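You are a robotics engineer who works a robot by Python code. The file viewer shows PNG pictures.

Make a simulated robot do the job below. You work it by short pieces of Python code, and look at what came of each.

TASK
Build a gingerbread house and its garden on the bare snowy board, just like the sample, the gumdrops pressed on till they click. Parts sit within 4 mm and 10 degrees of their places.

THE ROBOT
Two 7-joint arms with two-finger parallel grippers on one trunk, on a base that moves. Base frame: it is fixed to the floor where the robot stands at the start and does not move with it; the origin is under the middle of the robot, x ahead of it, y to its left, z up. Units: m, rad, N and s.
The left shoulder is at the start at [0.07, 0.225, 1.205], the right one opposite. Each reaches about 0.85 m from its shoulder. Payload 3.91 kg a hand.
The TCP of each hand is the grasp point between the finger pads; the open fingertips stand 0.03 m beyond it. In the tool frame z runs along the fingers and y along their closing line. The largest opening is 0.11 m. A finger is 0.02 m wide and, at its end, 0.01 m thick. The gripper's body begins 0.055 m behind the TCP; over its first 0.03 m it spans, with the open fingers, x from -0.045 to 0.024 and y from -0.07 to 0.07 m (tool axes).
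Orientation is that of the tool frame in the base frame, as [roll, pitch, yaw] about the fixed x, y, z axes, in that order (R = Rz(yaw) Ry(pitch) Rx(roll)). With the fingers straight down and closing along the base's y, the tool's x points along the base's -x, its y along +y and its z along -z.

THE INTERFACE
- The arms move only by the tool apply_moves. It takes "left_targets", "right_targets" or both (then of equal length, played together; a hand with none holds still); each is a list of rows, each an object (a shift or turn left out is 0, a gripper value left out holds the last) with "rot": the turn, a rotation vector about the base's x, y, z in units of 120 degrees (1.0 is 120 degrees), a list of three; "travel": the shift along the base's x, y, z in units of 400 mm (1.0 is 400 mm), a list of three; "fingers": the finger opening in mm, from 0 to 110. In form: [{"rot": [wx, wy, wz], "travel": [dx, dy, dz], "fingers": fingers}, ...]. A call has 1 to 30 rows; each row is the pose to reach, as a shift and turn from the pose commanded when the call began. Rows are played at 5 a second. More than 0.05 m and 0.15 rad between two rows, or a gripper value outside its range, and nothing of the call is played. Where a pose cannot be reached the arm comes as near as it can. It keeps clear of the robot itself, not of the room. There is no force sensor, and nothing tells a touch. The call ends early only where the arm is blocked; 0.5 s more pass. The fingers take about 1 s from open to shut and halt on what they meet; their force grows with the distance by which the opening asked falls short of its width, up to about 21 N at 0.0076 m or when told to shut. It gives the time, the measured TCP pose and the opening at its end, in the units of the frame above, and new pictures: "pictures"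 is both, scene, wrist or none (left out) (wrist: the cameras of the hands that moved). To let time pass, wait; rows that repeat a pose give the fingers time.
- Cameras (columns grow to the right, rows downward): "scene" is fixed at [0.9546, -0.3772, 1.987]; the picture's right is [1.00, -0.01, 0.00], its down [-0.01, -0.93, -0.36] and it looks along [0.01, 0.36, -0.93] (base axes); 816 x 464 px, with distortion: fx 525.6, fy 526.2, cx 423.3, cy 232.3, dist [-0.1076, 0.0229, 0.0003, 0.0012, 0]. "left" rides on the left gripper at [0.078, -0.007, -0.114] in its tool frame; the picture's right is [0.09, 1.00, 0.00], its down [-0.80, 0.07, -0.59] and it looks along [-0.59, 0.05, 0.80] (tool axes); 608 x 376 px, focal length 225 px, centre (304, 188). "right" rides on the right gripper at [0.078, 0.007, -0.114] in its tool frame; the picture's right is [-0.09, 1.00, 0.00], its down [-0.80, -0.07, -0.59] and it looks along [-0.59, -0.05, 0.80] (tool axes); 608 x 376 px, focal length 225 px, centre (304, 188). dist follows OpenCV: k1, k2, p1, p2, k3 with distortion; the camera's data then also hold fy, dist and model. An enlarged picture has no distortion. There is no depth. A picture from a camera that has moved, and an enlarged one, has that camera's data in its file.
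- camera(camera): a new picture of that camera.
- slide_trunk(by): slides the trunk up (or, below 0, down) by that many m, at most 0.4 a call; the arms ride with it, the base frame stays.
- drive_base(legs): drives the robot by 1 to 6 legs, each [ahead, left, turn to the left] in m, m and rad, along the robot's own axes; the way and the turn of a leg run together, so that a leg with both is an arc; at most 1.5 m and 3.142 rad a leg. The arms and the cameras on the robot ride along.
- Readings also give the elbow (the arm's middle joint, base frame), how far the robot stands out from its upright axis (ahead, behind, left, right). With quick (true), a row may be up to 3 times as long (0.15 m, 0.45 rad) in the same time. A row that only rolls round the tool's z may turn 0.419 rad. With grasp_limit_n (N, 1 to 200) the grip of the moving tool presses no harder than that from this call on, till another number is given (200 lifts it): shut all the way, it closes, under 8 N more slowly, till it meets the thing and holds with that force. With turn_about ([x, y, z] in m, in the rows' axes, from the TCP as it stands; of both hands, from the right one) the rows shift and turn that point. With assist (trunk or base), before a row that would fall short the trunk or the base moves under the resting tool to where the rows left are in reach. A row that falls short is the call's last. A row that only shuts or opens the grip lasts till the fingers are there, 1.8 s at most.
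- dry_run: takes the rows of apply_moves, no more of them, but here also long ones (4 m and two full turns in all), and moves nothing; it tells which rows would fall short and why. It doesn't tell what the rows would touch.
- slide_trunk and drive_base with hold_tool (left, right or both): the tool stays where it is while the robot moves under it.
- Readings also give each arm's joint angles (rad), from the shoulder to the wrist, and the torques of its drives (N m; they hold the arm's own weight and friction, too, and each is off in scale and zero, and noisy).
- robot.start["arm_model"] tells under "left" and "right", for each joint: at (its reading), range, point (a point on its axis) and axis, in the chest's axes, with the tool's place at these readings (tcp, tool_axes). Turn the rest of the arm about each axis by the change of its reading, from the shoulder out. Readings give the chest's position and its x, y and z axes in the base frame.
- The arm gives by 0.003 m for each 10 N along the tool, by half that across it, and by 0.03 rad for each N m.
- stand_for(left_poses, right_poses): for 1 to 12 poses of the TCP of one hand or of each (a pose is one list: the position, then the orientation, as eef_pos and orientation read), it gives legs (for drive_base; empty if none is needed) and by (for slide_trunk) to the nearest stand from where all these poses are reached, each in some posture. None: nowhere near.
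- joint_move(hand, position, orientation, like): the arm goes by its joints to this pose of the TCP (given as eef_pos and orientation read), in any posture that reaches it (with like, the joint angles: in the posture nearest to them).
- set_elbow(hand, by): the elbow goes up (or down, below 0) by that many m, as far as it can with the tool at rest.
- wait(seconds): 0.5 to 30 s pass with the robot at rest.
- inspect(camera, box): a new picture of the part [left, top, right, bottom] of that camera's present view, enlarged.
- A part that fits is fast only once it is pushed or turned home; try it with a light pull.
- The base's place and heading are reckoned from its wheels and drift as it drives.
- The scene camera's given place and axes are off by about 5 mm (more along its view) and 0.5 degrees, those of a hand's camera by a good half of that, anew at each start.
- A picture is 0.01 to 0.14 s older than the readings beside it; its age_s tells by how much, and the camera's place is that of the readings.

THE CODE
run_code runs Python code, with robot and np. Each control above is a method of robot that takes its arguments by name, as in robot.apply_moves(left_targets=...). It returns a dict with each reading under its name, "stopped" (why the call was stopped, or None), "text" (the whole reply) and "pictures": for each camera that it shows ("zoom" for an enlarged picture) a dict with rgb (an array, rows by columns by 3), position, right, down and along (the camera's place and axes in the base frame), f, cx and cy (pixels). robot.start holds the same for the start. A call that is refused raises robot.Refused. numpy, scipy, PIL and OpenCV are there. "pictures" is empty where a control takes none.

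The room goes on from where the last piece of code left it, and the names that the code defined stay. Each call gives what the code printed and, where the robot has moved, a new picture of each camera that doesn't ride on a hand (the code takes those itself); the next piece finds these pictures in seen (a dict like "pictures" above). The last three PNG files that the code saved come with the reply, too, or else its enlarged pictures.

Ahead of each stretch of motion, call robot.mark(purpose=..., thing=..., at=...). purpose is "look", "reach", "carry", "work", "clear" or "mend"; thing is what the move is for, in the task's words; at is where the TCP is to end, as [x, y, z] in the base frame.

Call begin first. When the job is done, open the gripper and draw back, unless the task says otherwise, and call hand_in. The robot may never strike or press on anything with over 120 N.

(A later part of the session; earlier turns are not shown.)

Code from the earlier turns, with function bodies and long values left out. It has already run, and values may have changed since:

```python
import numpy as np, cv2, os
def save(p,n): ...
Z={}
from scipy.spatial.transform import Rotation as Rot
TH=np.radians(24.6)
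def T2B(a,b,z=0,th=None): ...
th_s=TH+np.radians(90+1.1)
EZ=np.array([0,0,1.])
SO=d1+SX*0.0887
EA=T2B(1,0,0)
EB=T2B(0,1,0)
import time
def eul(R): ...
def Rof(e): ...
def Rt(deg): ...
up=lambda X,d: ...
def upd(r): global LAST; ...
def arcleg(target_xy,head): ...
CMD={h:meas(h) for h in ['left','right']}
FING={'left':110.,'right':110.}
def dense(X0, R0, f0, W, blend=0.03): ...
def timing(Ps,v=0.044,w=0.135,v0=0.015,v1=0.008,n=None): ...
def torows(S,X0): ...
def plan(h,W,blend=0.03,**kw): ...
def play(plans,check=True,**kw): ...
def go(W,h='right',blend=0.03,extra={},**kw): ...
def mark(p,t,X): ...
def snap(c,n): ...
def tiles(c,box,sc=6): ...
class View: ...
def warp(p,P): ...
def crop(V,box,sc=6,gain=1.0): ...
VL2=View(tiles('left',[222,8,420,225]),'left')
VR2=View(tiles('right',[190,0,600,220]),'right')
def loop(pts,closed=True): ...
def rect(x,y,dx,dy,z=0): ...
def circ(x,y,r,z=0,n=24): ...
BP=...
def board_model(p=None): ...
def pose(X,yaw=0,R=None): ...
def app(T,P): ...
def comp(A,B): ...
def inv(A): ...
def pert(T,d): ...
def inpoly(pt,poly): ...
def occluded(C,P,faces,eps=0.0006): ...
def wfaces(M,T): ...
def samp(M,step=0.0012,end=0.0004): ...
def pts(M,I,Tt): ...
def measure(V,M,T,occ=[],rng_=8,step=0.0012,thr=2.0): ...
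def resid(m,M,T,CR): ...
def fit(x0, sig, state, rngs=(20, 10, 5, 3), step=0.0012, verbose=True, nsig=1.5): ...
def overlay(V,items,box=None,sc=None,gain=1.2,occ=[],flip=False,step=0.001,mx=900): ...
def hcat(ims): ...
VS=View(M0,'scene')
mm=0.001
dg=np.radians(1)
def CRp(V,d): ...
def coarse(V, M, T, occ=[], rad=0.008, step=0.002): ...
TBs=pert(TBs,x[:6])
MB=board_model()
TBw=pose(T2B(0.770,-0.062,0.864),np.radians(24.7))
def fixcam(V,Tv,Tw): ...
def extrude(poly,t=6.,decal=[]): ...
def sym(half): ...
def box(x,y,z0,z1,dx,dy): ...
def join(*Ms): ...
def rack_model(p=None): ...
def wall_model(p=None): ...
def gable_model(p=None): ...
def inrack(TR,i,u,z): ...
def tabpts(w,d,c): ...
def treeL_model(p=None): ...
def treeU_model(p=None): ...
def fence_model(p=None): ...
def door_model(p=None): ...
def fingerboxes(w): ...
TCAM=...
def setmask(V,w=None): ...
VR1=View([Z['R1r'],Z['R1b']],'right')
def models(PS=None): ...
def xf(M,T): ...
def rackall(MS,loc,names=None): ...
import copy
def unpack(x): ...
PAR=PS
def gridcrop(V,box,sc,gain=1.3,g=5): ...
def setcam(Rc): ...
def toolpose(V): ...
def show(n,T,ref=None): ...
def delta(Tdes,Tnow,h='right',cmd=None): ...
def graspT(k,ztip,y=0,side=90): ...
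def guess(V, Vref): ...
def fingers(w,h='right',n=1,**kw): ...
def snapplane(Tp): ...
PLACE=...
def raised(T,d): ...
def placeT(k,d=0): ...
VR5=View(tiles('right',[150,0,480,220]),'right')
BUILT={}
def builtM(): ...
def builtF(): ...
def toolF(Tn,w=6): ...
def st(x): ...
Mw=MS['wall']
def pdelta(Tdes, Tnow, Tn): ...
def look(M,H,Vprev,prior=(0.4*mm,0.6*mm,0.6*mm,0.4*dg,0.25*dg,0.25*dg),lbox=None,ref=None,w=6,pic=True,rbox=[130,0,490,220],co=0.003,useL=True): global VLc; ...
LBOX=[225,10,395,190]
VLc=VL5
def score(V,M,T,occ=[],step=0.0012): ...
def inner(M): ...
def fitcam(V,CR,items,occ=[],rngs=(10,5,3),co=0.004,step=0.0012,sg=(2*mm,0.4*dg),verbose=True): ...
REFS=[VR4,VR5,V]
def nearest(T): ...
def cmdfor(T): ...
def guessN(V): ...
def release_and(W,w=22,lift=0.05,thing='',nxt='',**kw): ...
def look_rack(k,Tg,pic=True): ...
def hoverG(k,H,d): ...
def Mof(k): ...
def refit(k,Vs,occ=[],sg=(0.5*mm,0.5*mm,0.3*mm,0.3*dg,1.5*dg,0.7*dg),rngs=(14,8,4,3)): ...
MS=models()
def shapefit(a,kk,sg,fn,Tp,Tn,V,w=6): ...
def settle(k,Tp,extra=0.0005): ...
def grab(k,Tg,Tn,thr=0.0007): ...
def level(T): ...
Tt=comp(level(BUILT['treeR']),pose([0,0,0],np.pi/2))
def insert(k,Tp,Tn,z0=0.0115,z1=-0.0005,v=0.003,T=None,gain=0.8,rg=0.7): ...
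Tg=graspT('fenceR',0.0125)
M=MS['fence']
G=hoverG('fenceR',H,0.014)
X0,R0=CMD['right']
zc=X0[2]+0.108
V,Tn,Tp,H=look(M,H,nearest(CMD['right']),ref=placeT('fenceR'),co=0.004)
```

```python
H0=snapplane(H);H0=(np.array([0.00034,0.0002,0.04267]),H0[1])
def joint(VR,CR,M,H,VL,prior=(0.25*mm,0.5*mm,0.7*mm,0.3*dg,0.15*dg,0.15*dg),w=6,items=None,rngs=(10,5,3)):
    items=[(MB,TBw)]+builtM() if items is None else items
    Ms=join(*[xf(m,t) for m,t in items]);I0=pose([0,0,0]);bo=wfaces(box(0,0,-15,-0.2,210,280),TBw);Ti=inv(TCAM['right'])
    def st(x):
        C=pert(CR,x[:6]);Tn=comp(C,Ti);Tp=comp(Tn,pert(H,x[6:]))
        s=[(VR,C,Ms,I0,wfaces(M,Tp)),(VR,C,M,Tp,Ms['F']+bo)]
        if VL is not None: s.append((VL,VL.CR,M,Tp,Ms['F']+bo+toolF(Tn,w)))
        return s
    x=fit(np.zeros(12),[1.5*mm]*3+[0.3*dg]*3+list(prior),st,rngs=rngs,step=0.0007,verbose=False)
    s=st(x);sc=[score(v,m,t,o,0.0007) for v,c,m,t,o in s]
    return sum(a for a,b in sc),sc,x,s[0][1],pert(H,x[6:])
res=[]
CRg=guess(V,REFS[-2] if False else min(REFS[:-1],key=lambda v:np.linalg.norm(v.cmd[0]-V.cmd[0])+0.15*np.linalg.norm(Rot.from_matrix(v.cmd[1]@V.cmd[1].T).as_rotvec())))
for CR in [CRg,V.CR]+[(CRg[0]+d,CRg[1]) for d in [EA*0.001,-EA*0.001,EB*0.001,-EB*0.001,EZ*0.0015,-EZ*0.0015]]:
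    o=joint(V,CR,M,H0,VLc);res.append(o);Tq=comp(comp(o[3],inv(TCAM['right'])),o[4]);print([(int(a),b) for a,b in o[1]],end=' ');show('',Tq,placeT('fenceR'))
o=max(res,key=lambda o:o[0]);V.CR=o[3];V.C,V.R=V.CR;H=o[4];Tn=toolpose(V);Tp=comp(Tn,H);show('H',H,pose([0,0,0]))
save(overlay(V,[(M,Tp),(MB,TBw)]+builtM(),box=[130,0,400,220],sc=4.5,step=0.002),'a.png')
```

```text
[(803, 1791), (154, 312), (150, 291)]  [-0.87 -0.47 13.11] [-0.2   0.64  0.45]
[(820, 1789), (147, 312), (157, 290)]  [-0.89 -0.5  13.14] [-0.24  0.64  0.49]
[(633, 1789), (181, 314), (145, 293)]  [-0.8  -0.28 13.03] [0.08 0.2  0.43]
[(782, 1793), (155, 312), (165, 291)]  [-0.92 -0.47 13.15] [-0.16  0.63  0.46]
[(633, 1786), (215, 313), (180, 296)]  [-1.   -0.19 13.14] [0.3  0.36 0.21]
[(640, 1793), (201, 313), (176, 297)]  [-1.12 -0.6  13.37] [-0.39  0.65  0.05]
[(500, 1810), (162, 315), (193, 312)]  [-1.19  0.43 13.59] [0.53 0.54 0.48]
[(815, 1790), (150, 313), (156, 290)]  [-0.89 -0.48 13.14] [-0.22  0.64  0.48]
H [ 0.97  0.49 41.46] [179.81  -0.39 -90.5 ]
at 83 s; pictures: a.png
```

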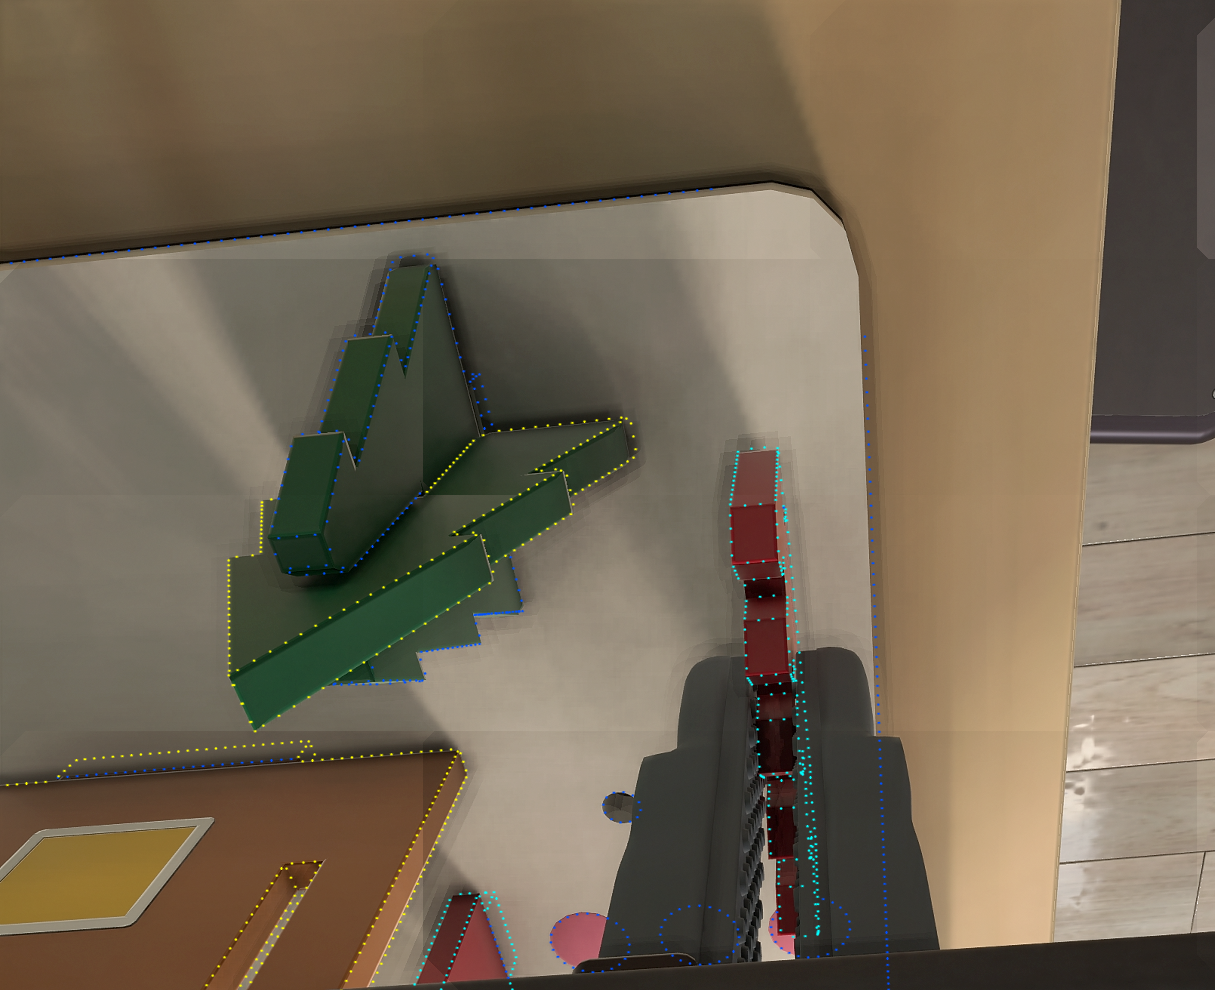

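```python
BP.update(dict(cr=15.,th=15.))
_bm=board_model
def board_full(p=None):
    p=p or BP;M=_bm(p);r=p['cr'];o=[]
    for (sx,sy,a0) in [(1,1,0),(-1,1,90),(-1,-1,180),(1,-1,270)]:
        o+=[(sx*(p['W']/2-r)+r*np.cos(np.radians(a0+a)),sy*(p['L']/2-r)+r*np.sin(np.radians(a0+a))) for a in (0,30,60,90)]
    o=np.array(o);top=np.c_[o,np.zeros(len(o))];bot=np.c_[o,np.full(len(o),-p['th'])]
    L=np.linalg.norm(M['E'][:,1]-M['E'][:,0],axis=1)
    E=np.concatenate([M['E'][L<0.15],np.array(loop(top)+loop(bot))/1000])
    return dict(E=E,F=[(top-[0,0,0.05])/1000])
def st(x):
    M=board_full({**BP,'cr':15+x[0],'th':15+x[1]});return [(VL2,VL2.CR,M,TBw,[]),(VR5,VR5.CR,M,TBw,wfaces(Mw,placeT('wallR',0.02)))]
x=fit(np.zeros(2),[2,2],st,rngs=(6,4,3));print(x,fit.sd)
BP['cr']+=x[0];BP['th']+=x[1];MB=board_full()
save(overlay(VL2,[(MB,TBw)],flip=True,box=[255,10,345,60],step=0.002),'b.png')
for k in ['treeR','treeR2']:
    BUILT[k]=placeT(k);refit(k,[VLc],wfaces(M,Tp)+toolF(Tn),sg=(0.5*mm,0.5*mm,0.15*mm,0.15*dg,0.3*dg,0.7*dg),rngs=(8,4,3))
res=[]
for CR in [CRg]+[(CRg[0]+d,CRg[1]) for d in [EA*0.001,-EA*0.001,EB*0.001,-EB*0.001,EB*0.002,-EB*0.002,EZ*0.0015,-EZ*0.0015]]:
    o=joint(V,CR,M,H0,VLc);res.append(o);Tq=comp(comp(o[3],inv(TCAM['right'])),o[4]);print([(int(a),b) for a,b in o[1]],end=' ');show('',Tq,placeT('fenceR'))
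o=max(res,key=lambda o:o[0]);V.CR=o[3];V.C,V.R=V.CR;H=o[4];Tn=toolpose(V);Tp=comp(Tn,H);show('H',H,pose([0,0,0]))
save(overlay(V,[(M,Tp),(MB,TBw)]+builtM(),box=[130,0,400,220],sc=4.5,step=0.002),'a.png')
```

```text
left 1714/1753 med 0.07 | right 743/746 med 0.11
[-2.9336 -0.15  ] [0.1079 0.0404]
left 241/244 med 0.39
treeR rel place [ 0.41 -0.32  0.04] [ 0.02  0.02 -0.5 ]
left 165/165 med 0.09
treeR2 rel place [ 0.16 -0.74  0.03] [0.03 0.08 0.35]
[(887, 1870), (241, 315), (215, 299)]  [-1.15 -0.69 13.16] [-0.04  0.42  0.05]
[(463, 1898), (178, 315), (190, 312)]  [-0.89 -0.31 13.38] [-0.03  0.51  0.76]
[(965, 1871), (234, 313), (224, 299)]  [-1.18 -0.76 13.05] [ 0.01  0.24 -0.  ]
[(361, 1910), (125, 312), (169, 311)]  [-1.28  0.91 13.99] [0.4  0.73 0.67]
[(926, 1838), (232, 315), (210, 299)]  [-1.11 -0.87 12.9 ] [0.15 0.52 0.04]
[(459, 1897), (158, 311), (149, 297)]  [-1.32  1.19 14.16] [0.28 1.31 0.82]
[(503, 1871), (228, 316), (234, 311)]  [-1.05 -1.12 13.09] [-0.18  0.55  0.1 ]
[(611, 1911), (195, 318), (219, 316)]  [-1.11 -0.22 13.38] [0.08 0.27 0.26]
[(877, 1863), (226, 315), (211, 296)]  [-1.14 -0.82 13.06] [-0.1  0.4 -0. ]
H [ 0.39  0.12 42.42] [-179.97   -0.35  -90.05]
at 83 s; pictures: b.png, a.png
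```

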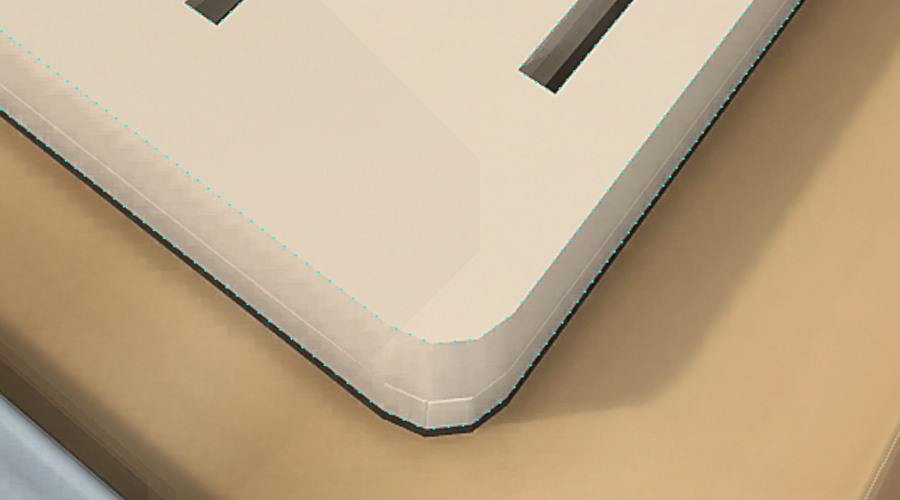

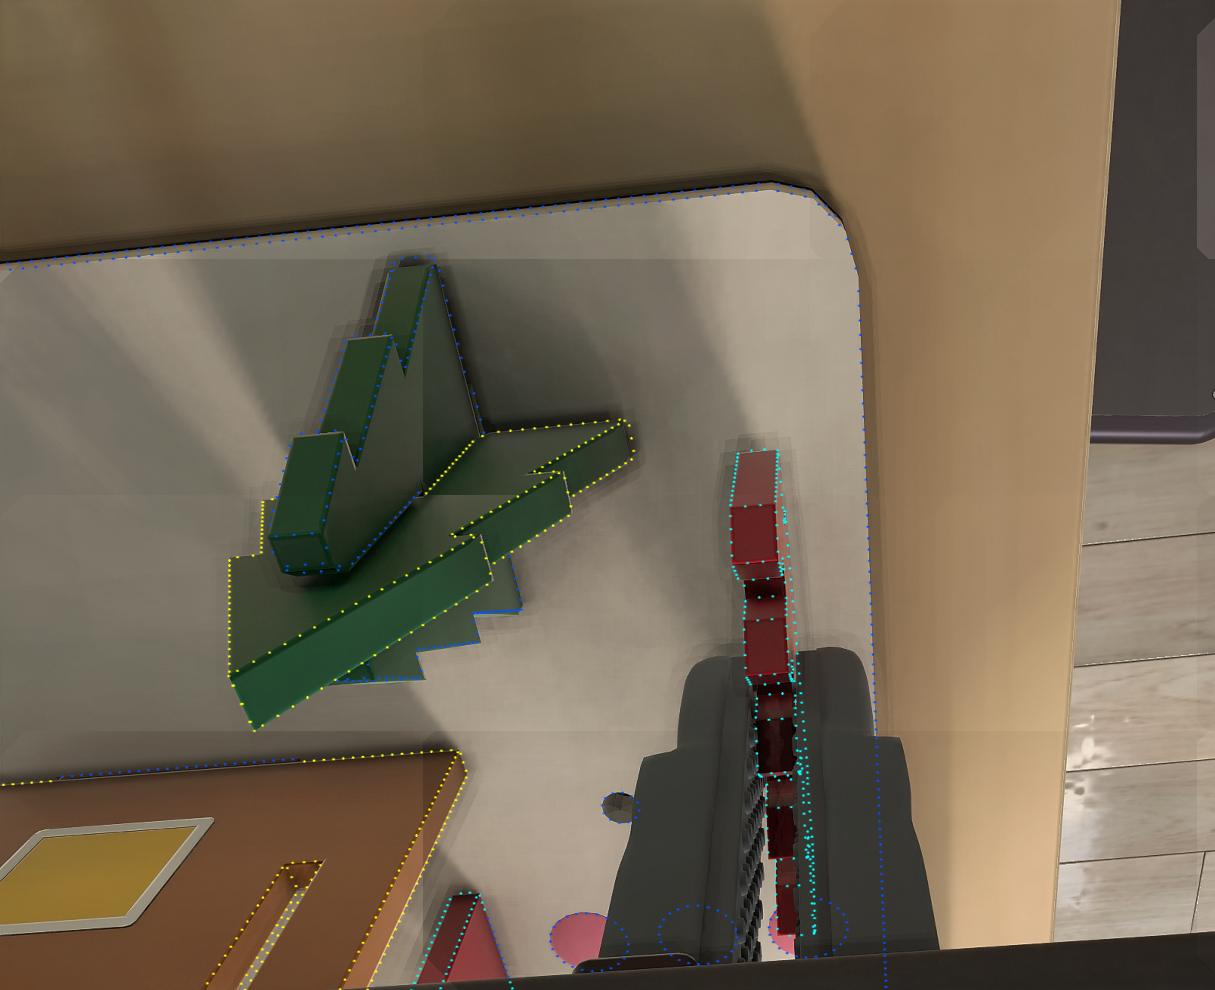

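```python
def look(M,H,Vprev,prior=(0.25*mm,0.5*mm,0.7*mm,0.3*dg,0.15*dg,0.15*dg),lbox=None,ref=None,w=6,pic=True,rbox=[130,0,490,220],co=0.004,useL=True,obox=[230,0,380,220]):
    global VLc
    VR=View(tiles('right',rbox),'right');setmask(VR,w)
    CR=guess(VR,Vprev);Tn=comp(CR,inv(TCAM['right']));Tp=comp(Tn,H)
    items=[(MB,TBw)]+builtM();VL=None
    if useL:
        VL=View(tiles('left',lbox or LBOX),'left');setmask(VL)
        fitcam(VL,VLc.CR,items,occ=wfaces(M,Tp)+toolF(Tn,w),co=0.002,rngs=(6,3),step=0.002);VLc=VL
    fitcam(VR,CR,items,occ=wfaces(M,Tp),co=co,step=0.0015)
    res=[joint(VR,C,M,H,VL,prior,w) for C in [VR.CR]+[(VR.CR[0]+d,VR.CR[1]) for d in [EA*0.0008,-EA*0.0008,EB*0.0008,-EB*0.0008]]]
    res.sort(key=lambda o:-o[0]);o=res[0];print('joint',[int(r[0]) for r in res],[(int(a),b) for a,b in o[1]])
    VR.CR=o[3];VR.C,VR.R=VR.CR;Tn=toolpose(VR);Tp2=comp(Tn,o[4]);x=o[2][6:]
    print('slip in hand',np.round(x[:3]*1000,2),np.round(np.degrees(x[3:]),2))
    if ref is not None: show('part rel place',Tp2,ref)
    show('in tool',Tp2,Tn)
    if pic:
        bo=wfaces(box(0,0,-15,-0.2,210,280),TBw)
        ims=[overlay(VR,[(M,Tp2)]+items,box=obox,sc=3.2,step=0.002)]
        if useL: ims.append(overlay(VL,[(M,Tp2)]+items,flip=True,step=0.002,mx=700,occ=bo))
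        save(hcat(ims),'a.png')
    return VR,Tn,Tp2,o[4]
r=insert('fenceR',Tp,Tn,z0=0.0115,z1=-0.0009)
V,Tn,Tp,H=look(M,H,V,ref=placeT('fenceR'))
```

```text
right rows 6 T [ 0.6819 -0.1326  0.9083] err mm [-2.1 -1.6  3.2] deg [ 0.04  0.31 -0.2 ] w 0.0053 stopped None
left cam fit [1237, 1237, 1237, 1237] of 1635 off guess [-0.39 -0.29 -0.09] [ 0.01 -0.04  0.  ]
right cam fit [384, 377, 359, 354] of 760 off guess [2.05 0.36 0.91] [0.04 0.53 0.  ]
joint [1236, 1234, 1232, 1180, 1151] [(846, 1673), (211, 273), (178, 221)]
slip in hand [-0.04 -0.03  0.  ] [-0.04  0.02  0.06]
part rel place [0.32 0.28 0.08] [0.   0.62 0.06]
in tool [ 0.42  0.15 42.42] [180.    -0.37 -90.1 ]
at 84 s; pictures: scene, a.png
```

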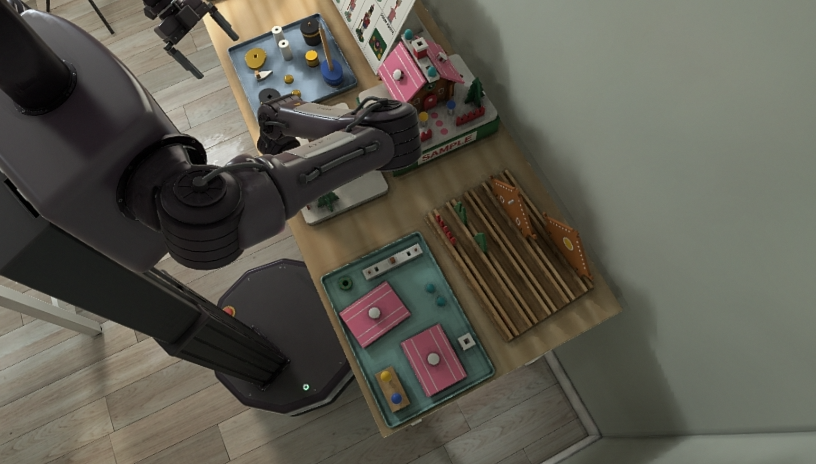

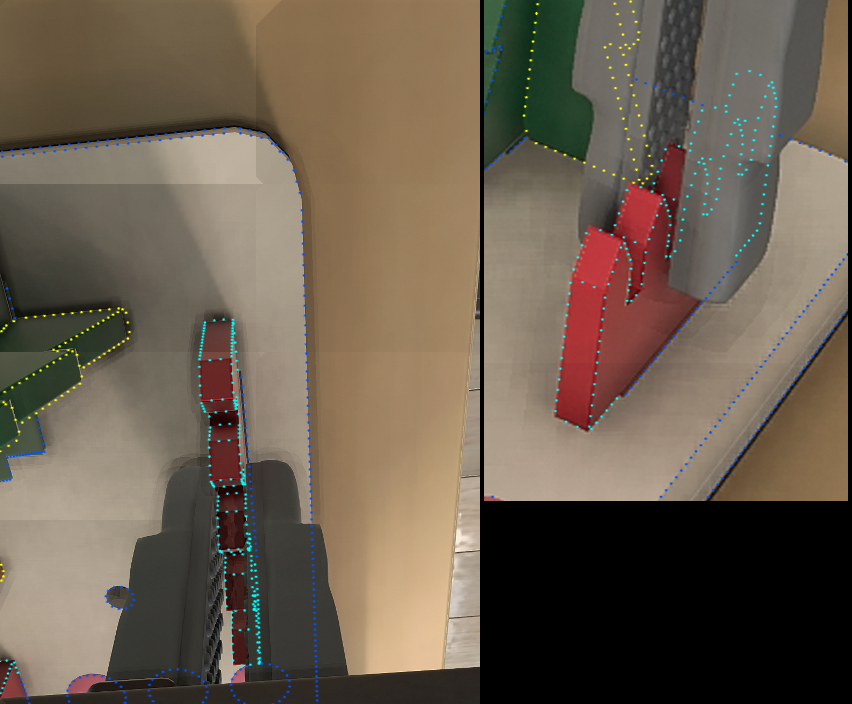

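```python
settle('fenceR',Tp)
TS=comp(comp(TBw,inv(TBs)),pose(SO+[0,0,0.003],th_s));TS=pose(TS[0],eul(TS[1])[2]);show('TS',TS)
VS.C,VS.R=VS.CR
VR1s=View([Z['R1s']],'right');VR1s.CR=VR1.CR;VR1s.C,VR1s.R=VR1.CR;setmask(VR1s,110)
VL1s=View([Z['L1s'],Z['L1b']],'left');setmask(VL1s,110);fitcam(VL1s,(VL1s.C0,VL1s.R0),[(MB,TBw)],co=0.006)
def sampleM(): return join(MB,*[xf(Mof(k),PLACE[k]) for k in PLACE])
Msam=sampleM()
d=coarse(VS,Msam,TS,rad=0.006);TS=(TS[0]+d,TS[1]);print(d)
SV=[VS,VL2,VR1s,VL1s]
roofocc=lambda T:[app(T,np.array([(-27.5,s*80,60),(97.5,s*80,60),(97.5,s*15,131),(-27.5,s*15,131)])/1000) for s in (1,-1)]
x=fit(np.zeros(4),[3*mm,3*mm,4*mm,dg],lambda x:[(V_,V_.CR,Msam,pert(TS,np.r_[x[:3],0,0,x[3]]),roofocc(TS)) for V_ in SV],rngs=(14,8,4,3),step=0.002);TS=pert(TS,np.r_[x[:3],0,0,x[3]]);show('TS',TS)
save(overlay(VS,[(Msam,TS)],step=0.002,mx=1100,gain=1.6,occ=roofocc(TS)),'a.png')
```

```text
TS [1040.37  -63.14  934.62] [  0.     0.   115.68]
left cam fit [687, 687, 686, 685] of 831 off guess [-0.24 -0.41 -0.08] [-0.08 -0.24  0.11]
[ 0.0001 -0.0028 -0.002 ]
scene 1848/2393 med 0.69 | left 113/977 med 2.05 | right 972/1650 med 1.15 | left 613/1646 med 1.17
TS [1041.11  -62.61  928.17] [  0.     0.   115.93]
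at 84 s; pictures: a.png
```

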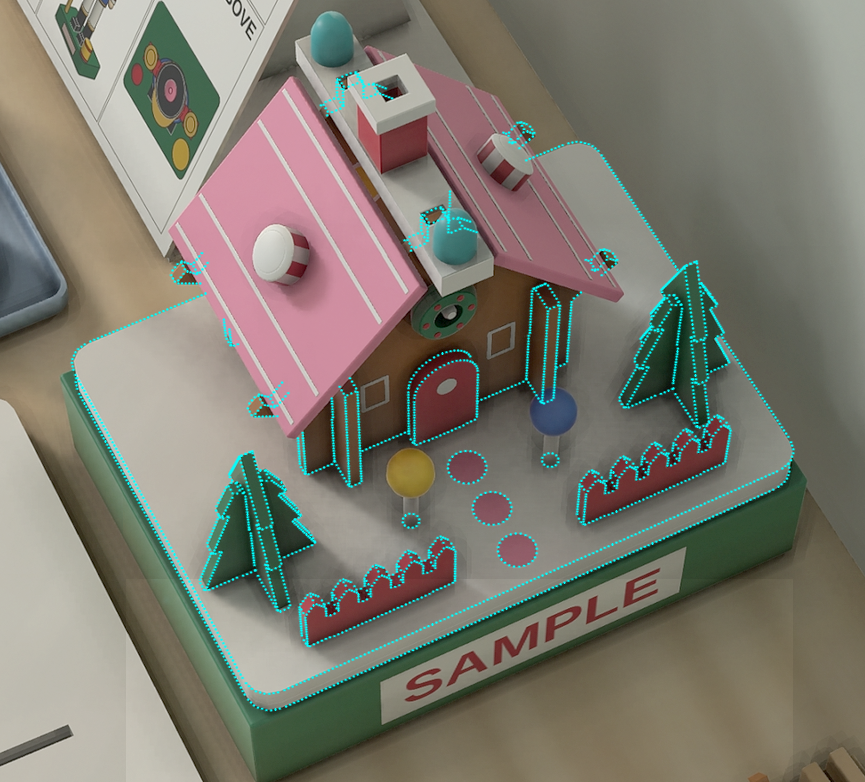

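```python
TS=pose(T2B(1.0404,-0.0631,0.9346),np.radians(115.8))
def clone(V):
    W=copy.copy(V);return W
SV=[clone(v) for v in (VS,VL2,VR1s,VL1s)]
SV.append(View([Z['R0s']],'right'));SV[-1].CR=(SV[-1].C0+T2B(0.003,0.003,0),SV[-1].R0);setmask(SV[-1],110)
for v in SV:
    fitcam(v,v.CR,[(Msam,TS)],occ=roofocc(TS),co=0.008,step=0.002,sg=(4*mm,0.15*dg))
save(hcat([overlay(v,[(Msam,TS)],step=0.002,mx=600,gain=1.6,occ=roofocc(TS),flip=True) for v in SV[1:3]]),'a.png')
save(hcat([overlay(v,[(Msam,TS)],step=0.002,mx=600,gain=1.6,occ=roofocc(TS),flip=True) for v in SV[3:]]),'b.png')
```

```text
scene cam fit [1507, 1506, 1506, 1506] of 2425 off guess [-2.04 -2.94 10.34] [ 0.01 -0.01  0.01]
left cam fit [771, 770, 171, 148] of 1008 off guess [-2.08 -2.84  9.95] [-0.01 -0.06 -0.  ]
right cam fit [1032, 1032, 1031, 1030] of 1710 off guess [-1.25 -3.13 10.49] [ 0.05  0.06 -0.02]
left cam fit [1078, 1077, 469, 367] of 1696 off guess [-2.84 -2.51 11.13] [ 0.01 -0.06  0.  ]
right cam fit [300, 296, 156, 100] of 369 off guess [ 0.83 -6.96 10.18] [ 0.    0.16 -0.02]
at 84 s; pictures: a.png, b.png
```

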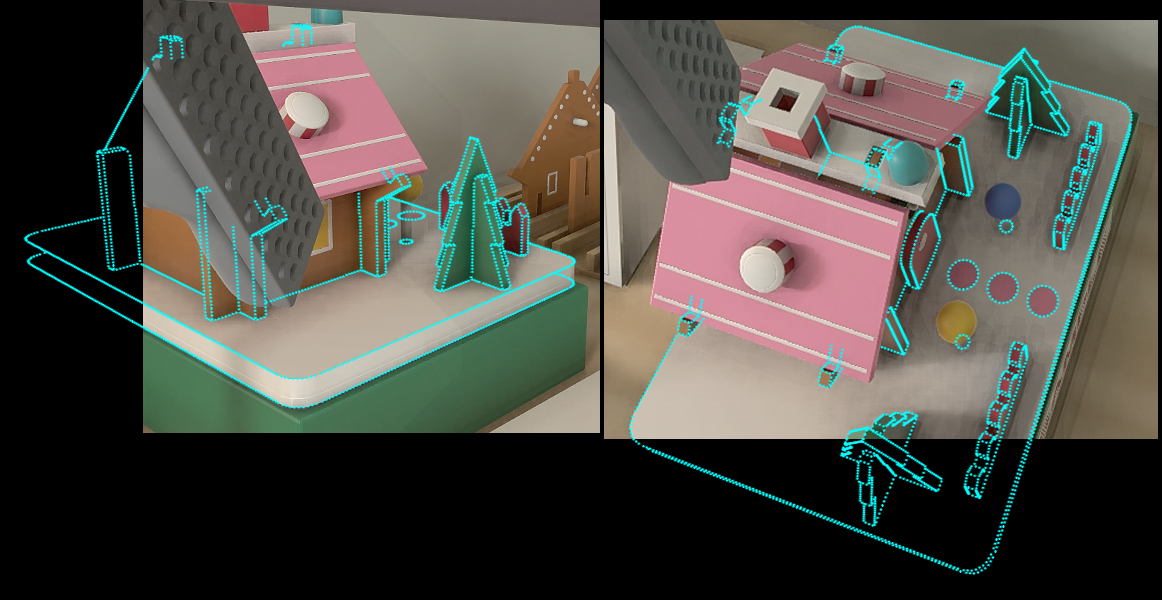

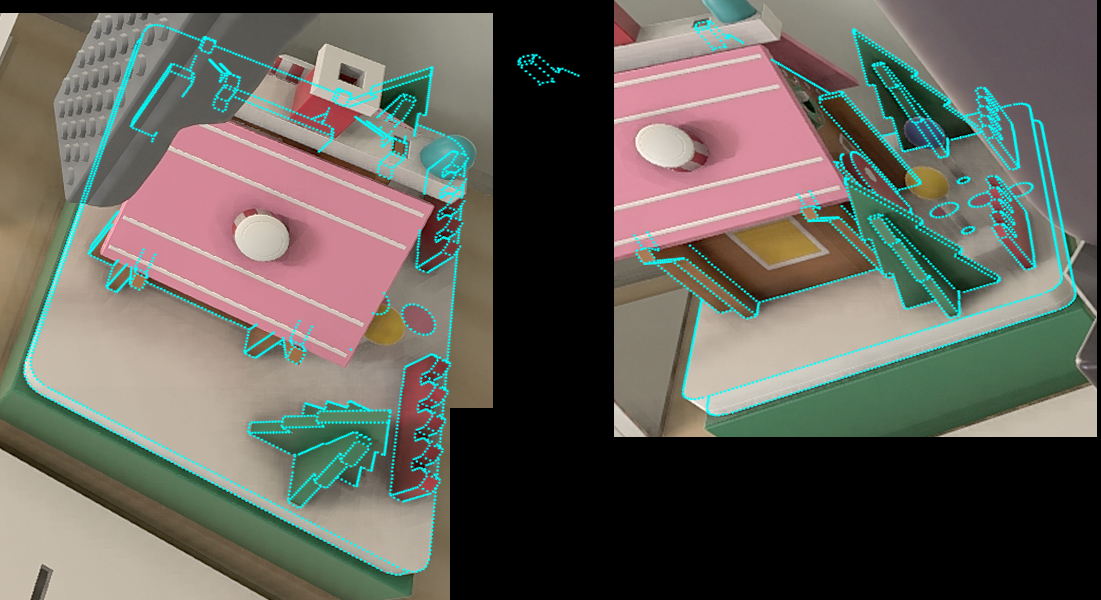

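```python
def rev(prof,C,O=(0,0,0),rings=None,n=20,sil=True):
    # surface of revolution about local z through O (mm); C camera position in the model frame (m)
    O=np.array(O,float);c=C*1000-O;prof=np.array(prof,float);E=[];F=[];phi=np.arctan2(c[1],c[0]);rho=np.hypot(c[0],c[1])
    for i in (range(len(prof)) if rings is None else rings):
        if prof[i,0]>0.3: E+=circ(0,0,prof[i,0],prof[i,1],n=24)
    t=np.arange(n)*2*np.pi/n;cs=np.c_[np.cos(t),np.sin(t)]
    for (r0,z0),(r1,z1) in zip(prof[:-1],prof[1:]):
        if abs(z1-z0)>1e-6 and sil:
            k=(r1-r0)/(z1-z0);a=np.arccos(np.clip((r0+k*(c[2]-z0))/max(rho,1e-6),-1,1))
            for s in (-1,1):
                u=np.array([np.cos(phi+s*a),np.sin(phi+s*a)]);E.append((np.r_[u*r0,z0],np.r_[u*r1,z1]))
        A=np.c_[cs*r0*0.985,np.full(n,z0)];B=np.c_[cs*r1*0.985,np.full(n,z1)]
        if abs(z1-z0)<1e-6 and min(r0,r1)<0.3: F.append(A if r0>r1 else B)
        else: F+=[np.array([A[i],A[(i+1)%n],B[(i+1)%n],B[i]]) for i in range(n)]
    return dict(E=(np.array(E)+O)/1000,F=[(f+O)/1000 for f in F])
def sph(O,r,C,n=32):
    O=np.array(O,float);v=C*1000-O;d=np.linalg.norm(v);v/=d;e1=np.cross(v,[0.3,0.5,0.1]);e1/=np.linalg.norm(e1);e2=np.cross(v,e1)
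    c=O+v*r*r/d;rr=r*np.sqrt(1-r*r/d/d)*(1+np.pi**2/(3*n*n));P=np.array([c+rr*(np.cos(t)*e1+np.sin(t)*e2) for t in np.arange(n)*2*np.pi/n])
    return dict(E=np.array(loop(P))/1000,F=[P/1000])
def lines(E): return dict(E=np.array(E)/1000,F=[])
PAR['L']=dict(zb=38.,rb=11.,rs=3.5,z0=-9.)
def lolli(C,p=None):
    p=p or PAR['L'];return join(sph((0,0,p['zb']),p['rb'],C),rev([(p['rs'],p['z0']),(p['rs'],p['zb']-p['rb']+0.5)],C,rings=[0],n=10))
PAR['Q']=dict(L=124.,W=92.,t=5.,kr=12.,kh=12.,s1=22.,s2=40.5,sw=2.,sl=120.)
def roof(C,p=None):   # x along ridge, z normal, origin under face centre
    p=p or PAR['Q'];t=p['t'];E=[]
    for y in (p['s1'],p['s2'],-p['s1'],-p['s2']): E+=rect(0,y,p['sl'],p['sw'],t+0.2)
    return join(box(0,0,0,t,p['L'],p['W']),lines(E),rev([(p['kr'],t),(p['kr'],t+p['kh']),(0,t+p['kh'])],C))
PAR['B']=dict(L=140.,W=24.,t=12.,hl=6.8,hw=10.8,pw=10.,ph=14.,gx=58.,gr=3.,gh=8.)
def ridge(C,p=None):
    p=p or PAR['B'];t=p['t']
    return join(box(0,0,0,t,p['L'],p['W']),lines(rect(40,0,p['hl'],p['hw'],t+.02)+rect(-40,0,p['hl'],p['hw'],t+.02)),box(0,0,t,t+p['ph'],p['pw'],p['pw']),*[rev([(p['gr'],t),(p['gr'],t+p['gh']),(0,t+p['gh'])],C,O=(s*p['gx'],0,0),n=8,rings=[0]) for s in (-1,1)])
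PAR['C']=dict(w=22.,h=28.,cw=27.,ch=6.,hw=10.8)
def chimney(C,p=None):
    p=p or PAR['C'];return join(box(0,0,0,p['h'],p['w'],p['w']),box(0,0,p['h'],p['h']+p['ch'],p['cw'],p['cw']),lines(rect(0,0,p['hw'],p['hw'],p['h']+p['ch']+.02)))
PAR['U']=dict(r=10.,h0=6.,h=20.,r0=10.)
def gum(C,p=None):
    p=p or PAR['U'];a=np.linspace(0,np.pi/2,9)
    # cylinder with a half ellipsoid on top
    k=(p['h']-p['h0'])/p['r'];Cs=np.r_[C[:2],(C[2]-p['h0']/1000)/k];S=sph((0,0,0),p['r'],Cs,n=40)
    f=lambda P:np.concatenate([P[...,:2],np.maximum(P[...,2:]*k,-p['h0']/2000)+p['h0']/1000],-1)
    B=rev([(p['r0'],0),(p['r'],p['h0']),(0,p['h0'])],C,rings=[0],n=16)
    return join(dict(E=f(S['E']),F=[f(S['F'][0])]),B)
PAR['K']=dict(ro=15.,ri=6.5,t=10.,br=10.8,bs=1.8,c=1.5)
def wreath(C,p=None):
    p=p or PAR['K'];t=p['t'];E=[]
    for i in range(6): E+=circ(p['br']*np.cos(i*np.pi/3),p['br']*np.sin(i*np.pi/3),p['bs'],t+0.2,n=8)
    return join(rev([(p['ri'],0),(p['ro'],0),(p['ro'],t),(p['ri'],t),(p['ri'],0)],C,rings=[1,2,3]),lines(E))
FN=dict(L=lolli,Q=roof,B=ridge,C=chimney,U=gum,K=wreath)
def vm(a,T,V,p=None): return FN[a](app(inv(T),V.C if isinstance(V,View) else V),p)
def Rx(d): return Rot.from_euler('x',d,degrees=True).as_matrix()
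def Ry(d): return Rot.from_euler('y',d,degrees=True).as_matrix()
sq=np.sqrt(.5)
PL2={'lolY':('L',pose([-0.052,0.036,0])),'lolB':('L',pose([-0.052,-0.036,0])),'roofL':('Q',pose([0.035,0.080-0.046*sq,0.060+0.046*sq],R=Rx(-45))),'roofR':('Q',pose([0.035,-0.080+0.046*sq,0.060+0.046*sq],R=Rx(45))),
 'ridge':('B',pose([0.035,0,0.128])),'chimney':('C',pose([0.035,0,0.140])),'gumF':('U',pose([-0.023,0,0.140])),'gumB':('U',pose([0.093,0,0.140])),'wreath':('K',pose([-0.009,0,0.088],R=Ry(-90)))}
def sam_items(V,PS=None,PL=None):
    PL=PL or PL2;out=[]
    for k,(a,T) in PL.items():
        Tw=comp(TS,T);out.append((vm(a,Tw,V,PS[a] if PS else None),Tw))
    return out
def wj(items): return join(*[xf(M,T) for M,T in items])
I0=pose([0,0,0])
save(hcat([overlay(v,[(wj(sam_items(v)),I0)],step=0.0015,mx=620,gain=1.6,flip=v.cam!='scene',occ=wfaces(Msam,TS)) for v in SV[:2]]),'a.png')
save(hcat([overlay(v,[(wj(sam_items(v)),I0)],step=0.0015,mx=620,gain=1.6,flip=True,occ=wfaces(Msam,TS)) for v in (SV[2],SV[4])]),'b.png')
```

```text
at 84 s; pictures: a.png, b.png
```

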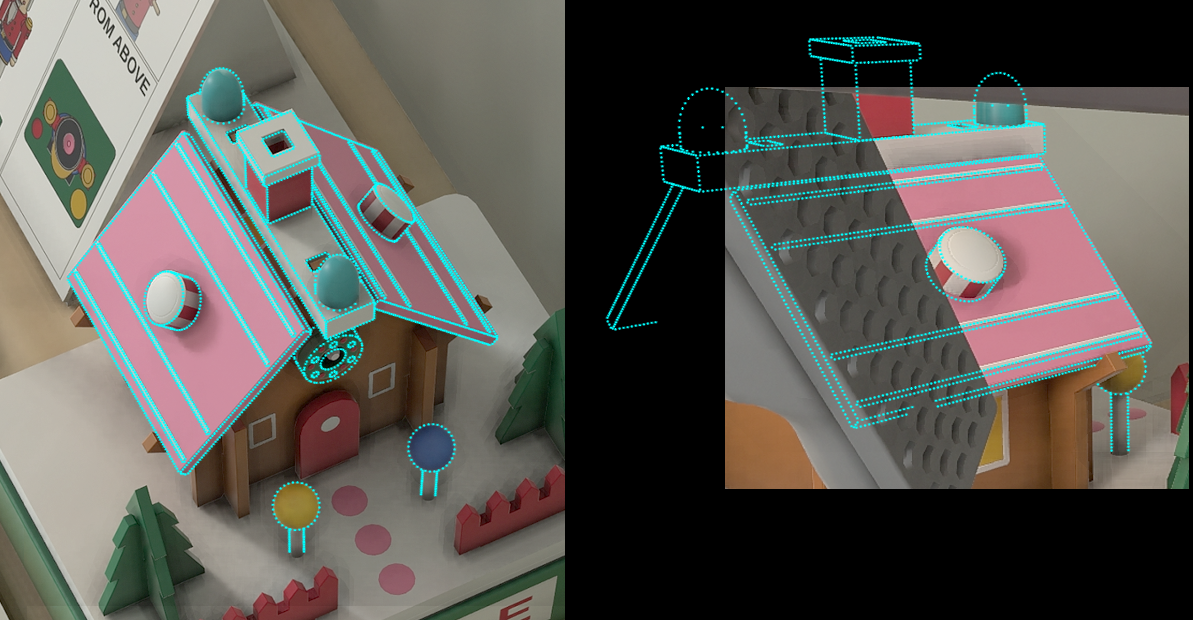

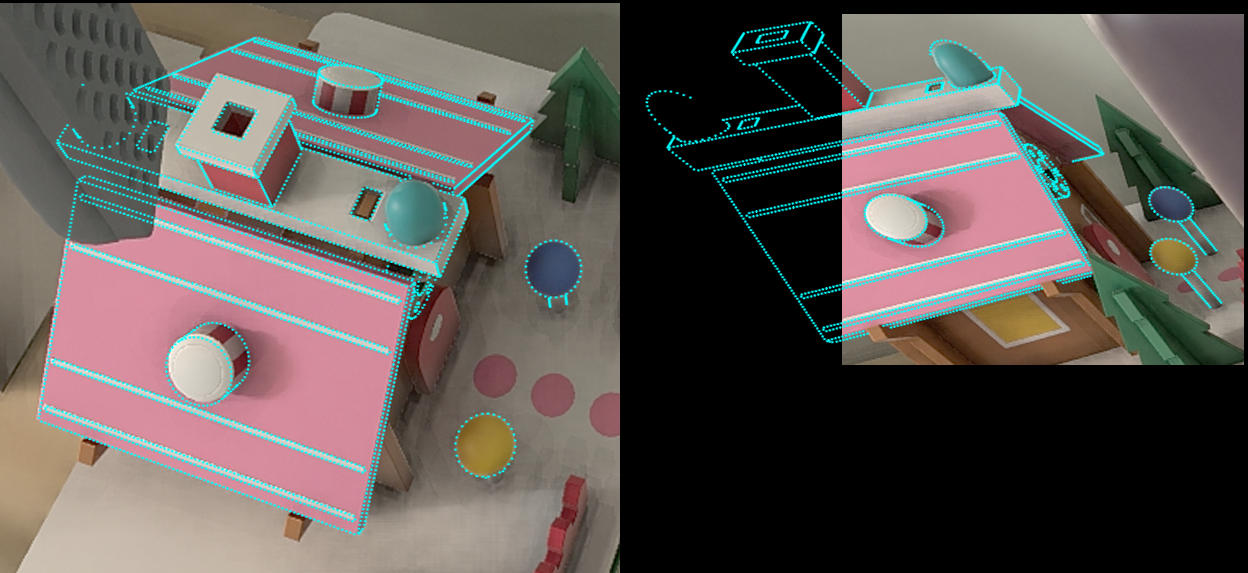

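```python
PAR['Q']['t']=6.
def fromscene(a,b,z,zraw=0.85):
    d=VS.R0.T@(T2B(a,b,zraw)-VS.C0);d=VS.CR[1]@d;return VS.CR[0]+d*(z-VS.CR[0][2])/d[2]
ZF=0.851
def tpose(a,b,h,yaw,z=None): return pose(np.r_[fromscene(a,b,ZF+h)[:2],ZF if z is None else z],TH+np.radians(yaw))
TRAY={'ridge':('B',tpose(0.8085,-0.3735,0.012,1.7)),'wreath':('K',tpose(0.691,-0.375,0.01,2)),'gumF':('U',tpose(0.8585,-0.467,0.01,0)),'gumB':('U',tpose(0.866,-0.504,0.01,0)),'chimney':('C',tpose(0.8775,-0.6072,0.034,2.5)),
 'roof1':('Q',tpose(0.7222,-0.467,0.006,10.7)),'roof2':('Q',tpose(0.796,-0.6115,0.006,92.1)),'lolY':('L',tpose(0.690,-0.6005,0.052,0,ZF+0.014)),'lolB':('L',tpose(0.6912,-0.6515,0.052,0,ZF+0.014))}
def tray_items(V,TT=None,PS=None): return [(vm(a,T,V,PS[a] if PS else None),T) for k,(a,T) in (TT or TRAY).items()]
VS.C,VS.R=VS.CR;VR2.C,VR2.R=VR2.CR;VL2.C,VL2.R=VL2.CR
save(overlay(VS,[(wj(tray_items(VS)),I0)],step=0.0015,mx=900),'a.png');save(overlay(VR2,[(wj(tray_items(VR2)),I0)],step=0.0015,box=[390,0,600,220],mx=900),'b.png')
```

```text
at 84 s; pictures: a.png, b.png
```

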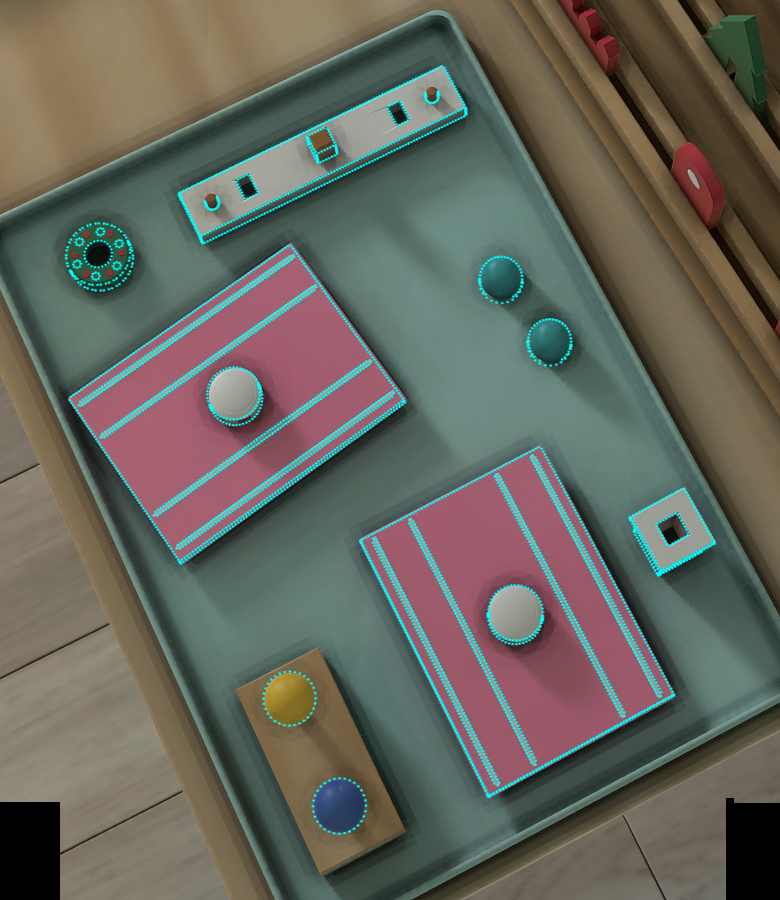

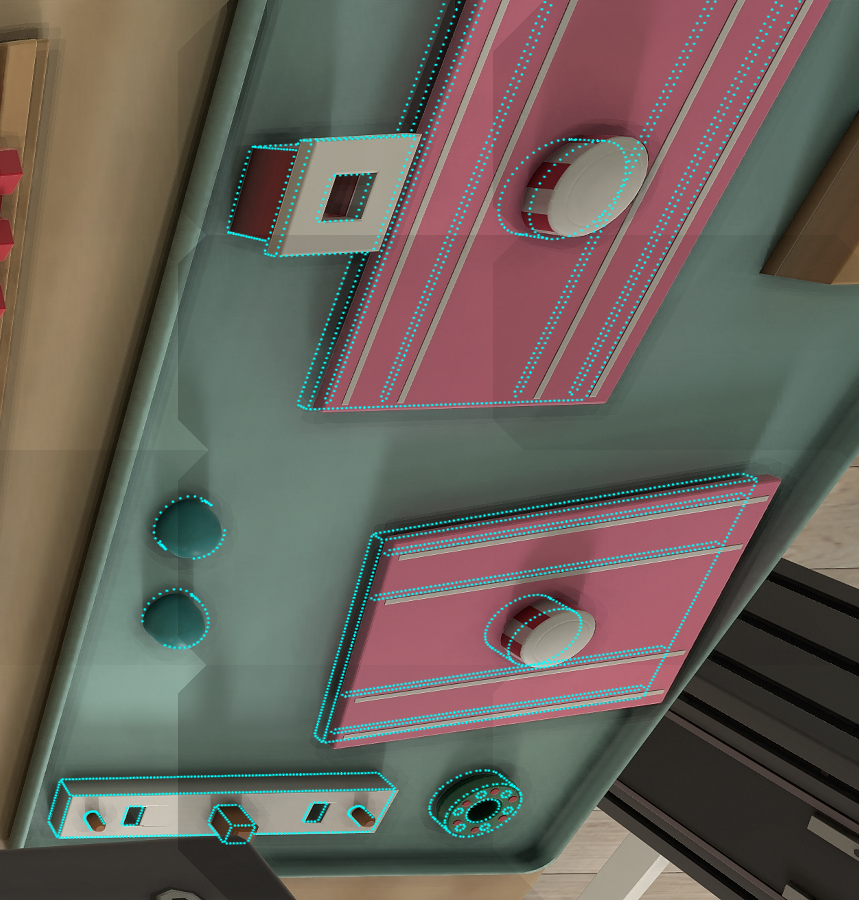

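```python
for k in ['roof1','roof2']:
    a,T=TRAY[k];c=VS.C;z=ZF+0.007;TRAY[k]=(a,(np.r_[(c+(T[0]+[0,0,0.006]-c)*(z+0.006-c[2])/(ZF+0.006-c[2]))[:2],z],T[1]))
TRAY['wreath']=('K',pert(TRAY['wreath'][1],np.r_[0,0,0,0,0,np.radians(30)]))
PL2['wreath']=('K',pert(PL2['wreath'][1],np.r_[0,0,0,0,0,np.radians(30)]))
VL2t=clone(VL2);TV=[VS,VR2,VL2]
def fitshape(a,kk,sg,tk,pk,psig=(1*mm,1*mm,1*mm),rngs=(8,5,3)):
    n=len(kk)
    def un(x):
        p={**PAR[a],**{k:PAR[a][k]+v for k,v in zip(kk,x[:n])}};i=n;T1={};T2={}
        for k in tk: T1[k]=pert(TRAY[k][1],np.r_[x[i:i+3],0,0,x[i+3]]);i+=4
        for k in pk: T2[k]=pert(PL2[k][1],np.r_[x[i:i+3],0,0,0]);i+=3
        return p,T1,T2
    o1={id(v):wj(tray_items(v,{k:t for k,t in TRAY.items() if k not in tk}))['F'] for v in TV}
    o2={id(v):wj(sam_items(v,PL={k:t for k,t in PL2.items() if k not in pk}))['F']+wfaces(Msam,TS) for v in SV}
    def st(x):
        p,T1,T2=un(x);s=[]
        for v in TV:
            if tk: s.append((v,v.CR,wj([(vm(a,T,v.CR[0],p),T) for T in T1.values()]),I0,o1[id(v)]))
        for v in SV:
            if pk: s.append((v,v.CR,wj([(vm(a,comp(TS,T),v.CR[0],p),comp(TS,T)) for T in T2.values()]),I0,o2[id(v)]))
        return s
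    sig=list(sg)+[1.5*mm,1.5*mm,2*mm,2*dg]*len(tk)+list(psig)*len(pk)
    x=fit(np.zeros(len(sig)),sig,st,rngs=rngs,step=0.001);p,T1,T2=un(x);PAR[a]=p
    print(a,{k:round(float(v),2) for k,v in p.items()})
    for k in tk: TRAY[k]=(a,T1[k]);show(k,T1[k])
    for k in pk: PL2[k]=(a,T2[k]);show('  sample '+k,T2[k],I0)
t0=time.time()
fitshape('Q',['L','W','t','kr','kh','s1','s2','sw','sl'],[1]*9,['roof1','roof2'],['roofL','roofR'])
fitshape('B',['L','W','t','hl','hw','pw','ph','gx','gr','gh'],[1]*10,['ridge'],['ridge'])
fitshape('C',['w','h','cw','ch','hw'],[1]*5,['chimney'],['chimney'],psig=(.3*mm,.3*mm,.5*mm))
fitshape('U',['r','h0','h','r0'],[1,2,2,1],['gumF','gumB'],['gumF','gumB'],psig=(.3*mm,.3*mm,.5*mm))
fitshape('K',['ro','ri','t','br','bs'],[1]*5,['wreath'],['wreath'],psig=(2*mm,2*mm,2*mm))
fitshape('L',['zb','rb','rs'],[2,1,.5],[],['lolY','lolB'],psig=(.2*mm,.2*mm,.01*mm));print(time.time()-t0)
save(overlay(VR2,[(wj(tray_items(VR2)),I0)],step=0.0015,box=[390,0,600,220],mx=900),'b.png')
save(hcat([overlay(VL2,[(wj(tray_items(VL2)),I0)],step=0.0015,box=[222,140,280,185],mx=600,flip=True),overlay(SV[0],[(wj(sam_items(SV[0])),I0)],step=0.0015,mx=620,gain=1.6,occ=wfaces(Msam,TS))]),'a.png')
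```

```text
scene 3306/3324 med 0.23 | right 2825/2989 med 0.18 | left 1132/1179 med 0.36 | scene 3012/3043 med 0.32 | left 583/585 med 0.21 | right 2671/2708 med 0.22 | left 1351/1392 med 0.20 | right 848/854 med 0.34
Q {'L': 124.49, 'W': 92.37, 't': 6.15, 'kr': 12.02, 'kh': 9.82, 's1': 22.01, 's2': 40.01, 'sw': 1.97, 'sl': 120.07}
roof1 [ 723.52 -461.43  858.25] [ 0.    0.   35.39]
roof2 [ 795.57 -604.44  858.54] [  0.    0.  116.5]
  sample roofL [35.12 46.98 93.22] [-45.   0.   0.]
  sample roofR [ 35.04 -47.06  93.13] [45.  0.  0.]
scene 730/735 med 0.22 | right 254/291 med 0.71 | left 694/710 med 0.38 | scene 476/480 med 0.13 | right 335/340 med 0.14 | left 236/242 med 0.17 | right 49/49 med 0.16
B {'L': 139.94, 'W': 23.99, 't': 12.05, 'hl': 7.3, 'hw': 10.8, 'pw': 9.89, 'ph': 14.61, 'gx': 57.99, 'gr': 2.93, 'gh': 8.0}
ridge [ 808.21 -369.2   852.19] [ 0.   0.  26.2]
  sample ridge [ 34.94  -0.07 128.32] [0. 0. 0.]
scene 231/270 med 0.34 | right 269/290 med 0.15 | left 329/331 med 0.30 | scene 314/320 med 0.20 | right 281/300 med 0.23 | left 105/120 med 0.19 | right 57/57 med 0.30
C {'w': 21.88, 'h': 27.98, 'cw': 27.05, 'ch': 7.11, 'hw': 10.75}
chimney [ 873.05 -603.    852.22] [ 0.    0.   27.37]
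  sample chimney [ 34.98  -0.03 140.44] [0. 0. 0.]
scene 95/101 med 0.33 | right 68/71 med 0.42 | left 51/56 med 0.34 | scene 65/66 med 0.42 | right 32/32 med 0.12 | left 46/47 med 0.34
U {'r': 9.38, 'h0': 5.75, 'h': 19.69, 'r0': 9.32}
gumF [ 858.37 -460.15  851.69] [ 0.    0.   24.61]
gumB [ 865.89 -497.32  851.69] [ 0.    0.   24.61]
  sample gumF [-23.14  -0.08 140.25] [0. 0. 0.]
  sample gumB [ 93.05  -0.05 140.17] [0. 0. 0.]
scene 135/166 med 0.46 | right 40/51 med 0.51 | scene 120/137 med 0.24 | right 44/49 med 0.39
K {'ro': 13.88, 'ri': 6.98, 't': 11.15, 'br': 11.03, 'bs': 1.53, 'c': 1.5}
wreath [ 692.28 -369.62  850.6 ] [ 0.    0.   61.93]
  sample wreath [-7.12 -0.05 88.17] [-90. -60.  90.]
scene 141/146 med 0.23 | left 73/73 med 0.22 | right 87/90 med 0.39 | left 30/31 med 0.57
L {'zb': 38.23, 'rb': 10.81, 'rs': 3.47, 'z0': -9.0}
  sample lolY [-52.01  36.    -0.  ] [0. 0. 0.]
  sample lolB [-51.96 -36.01   0.  ] [0. 0. 0.]
12.795557975769043
at 84 s; pictures: b.png, a.png
```

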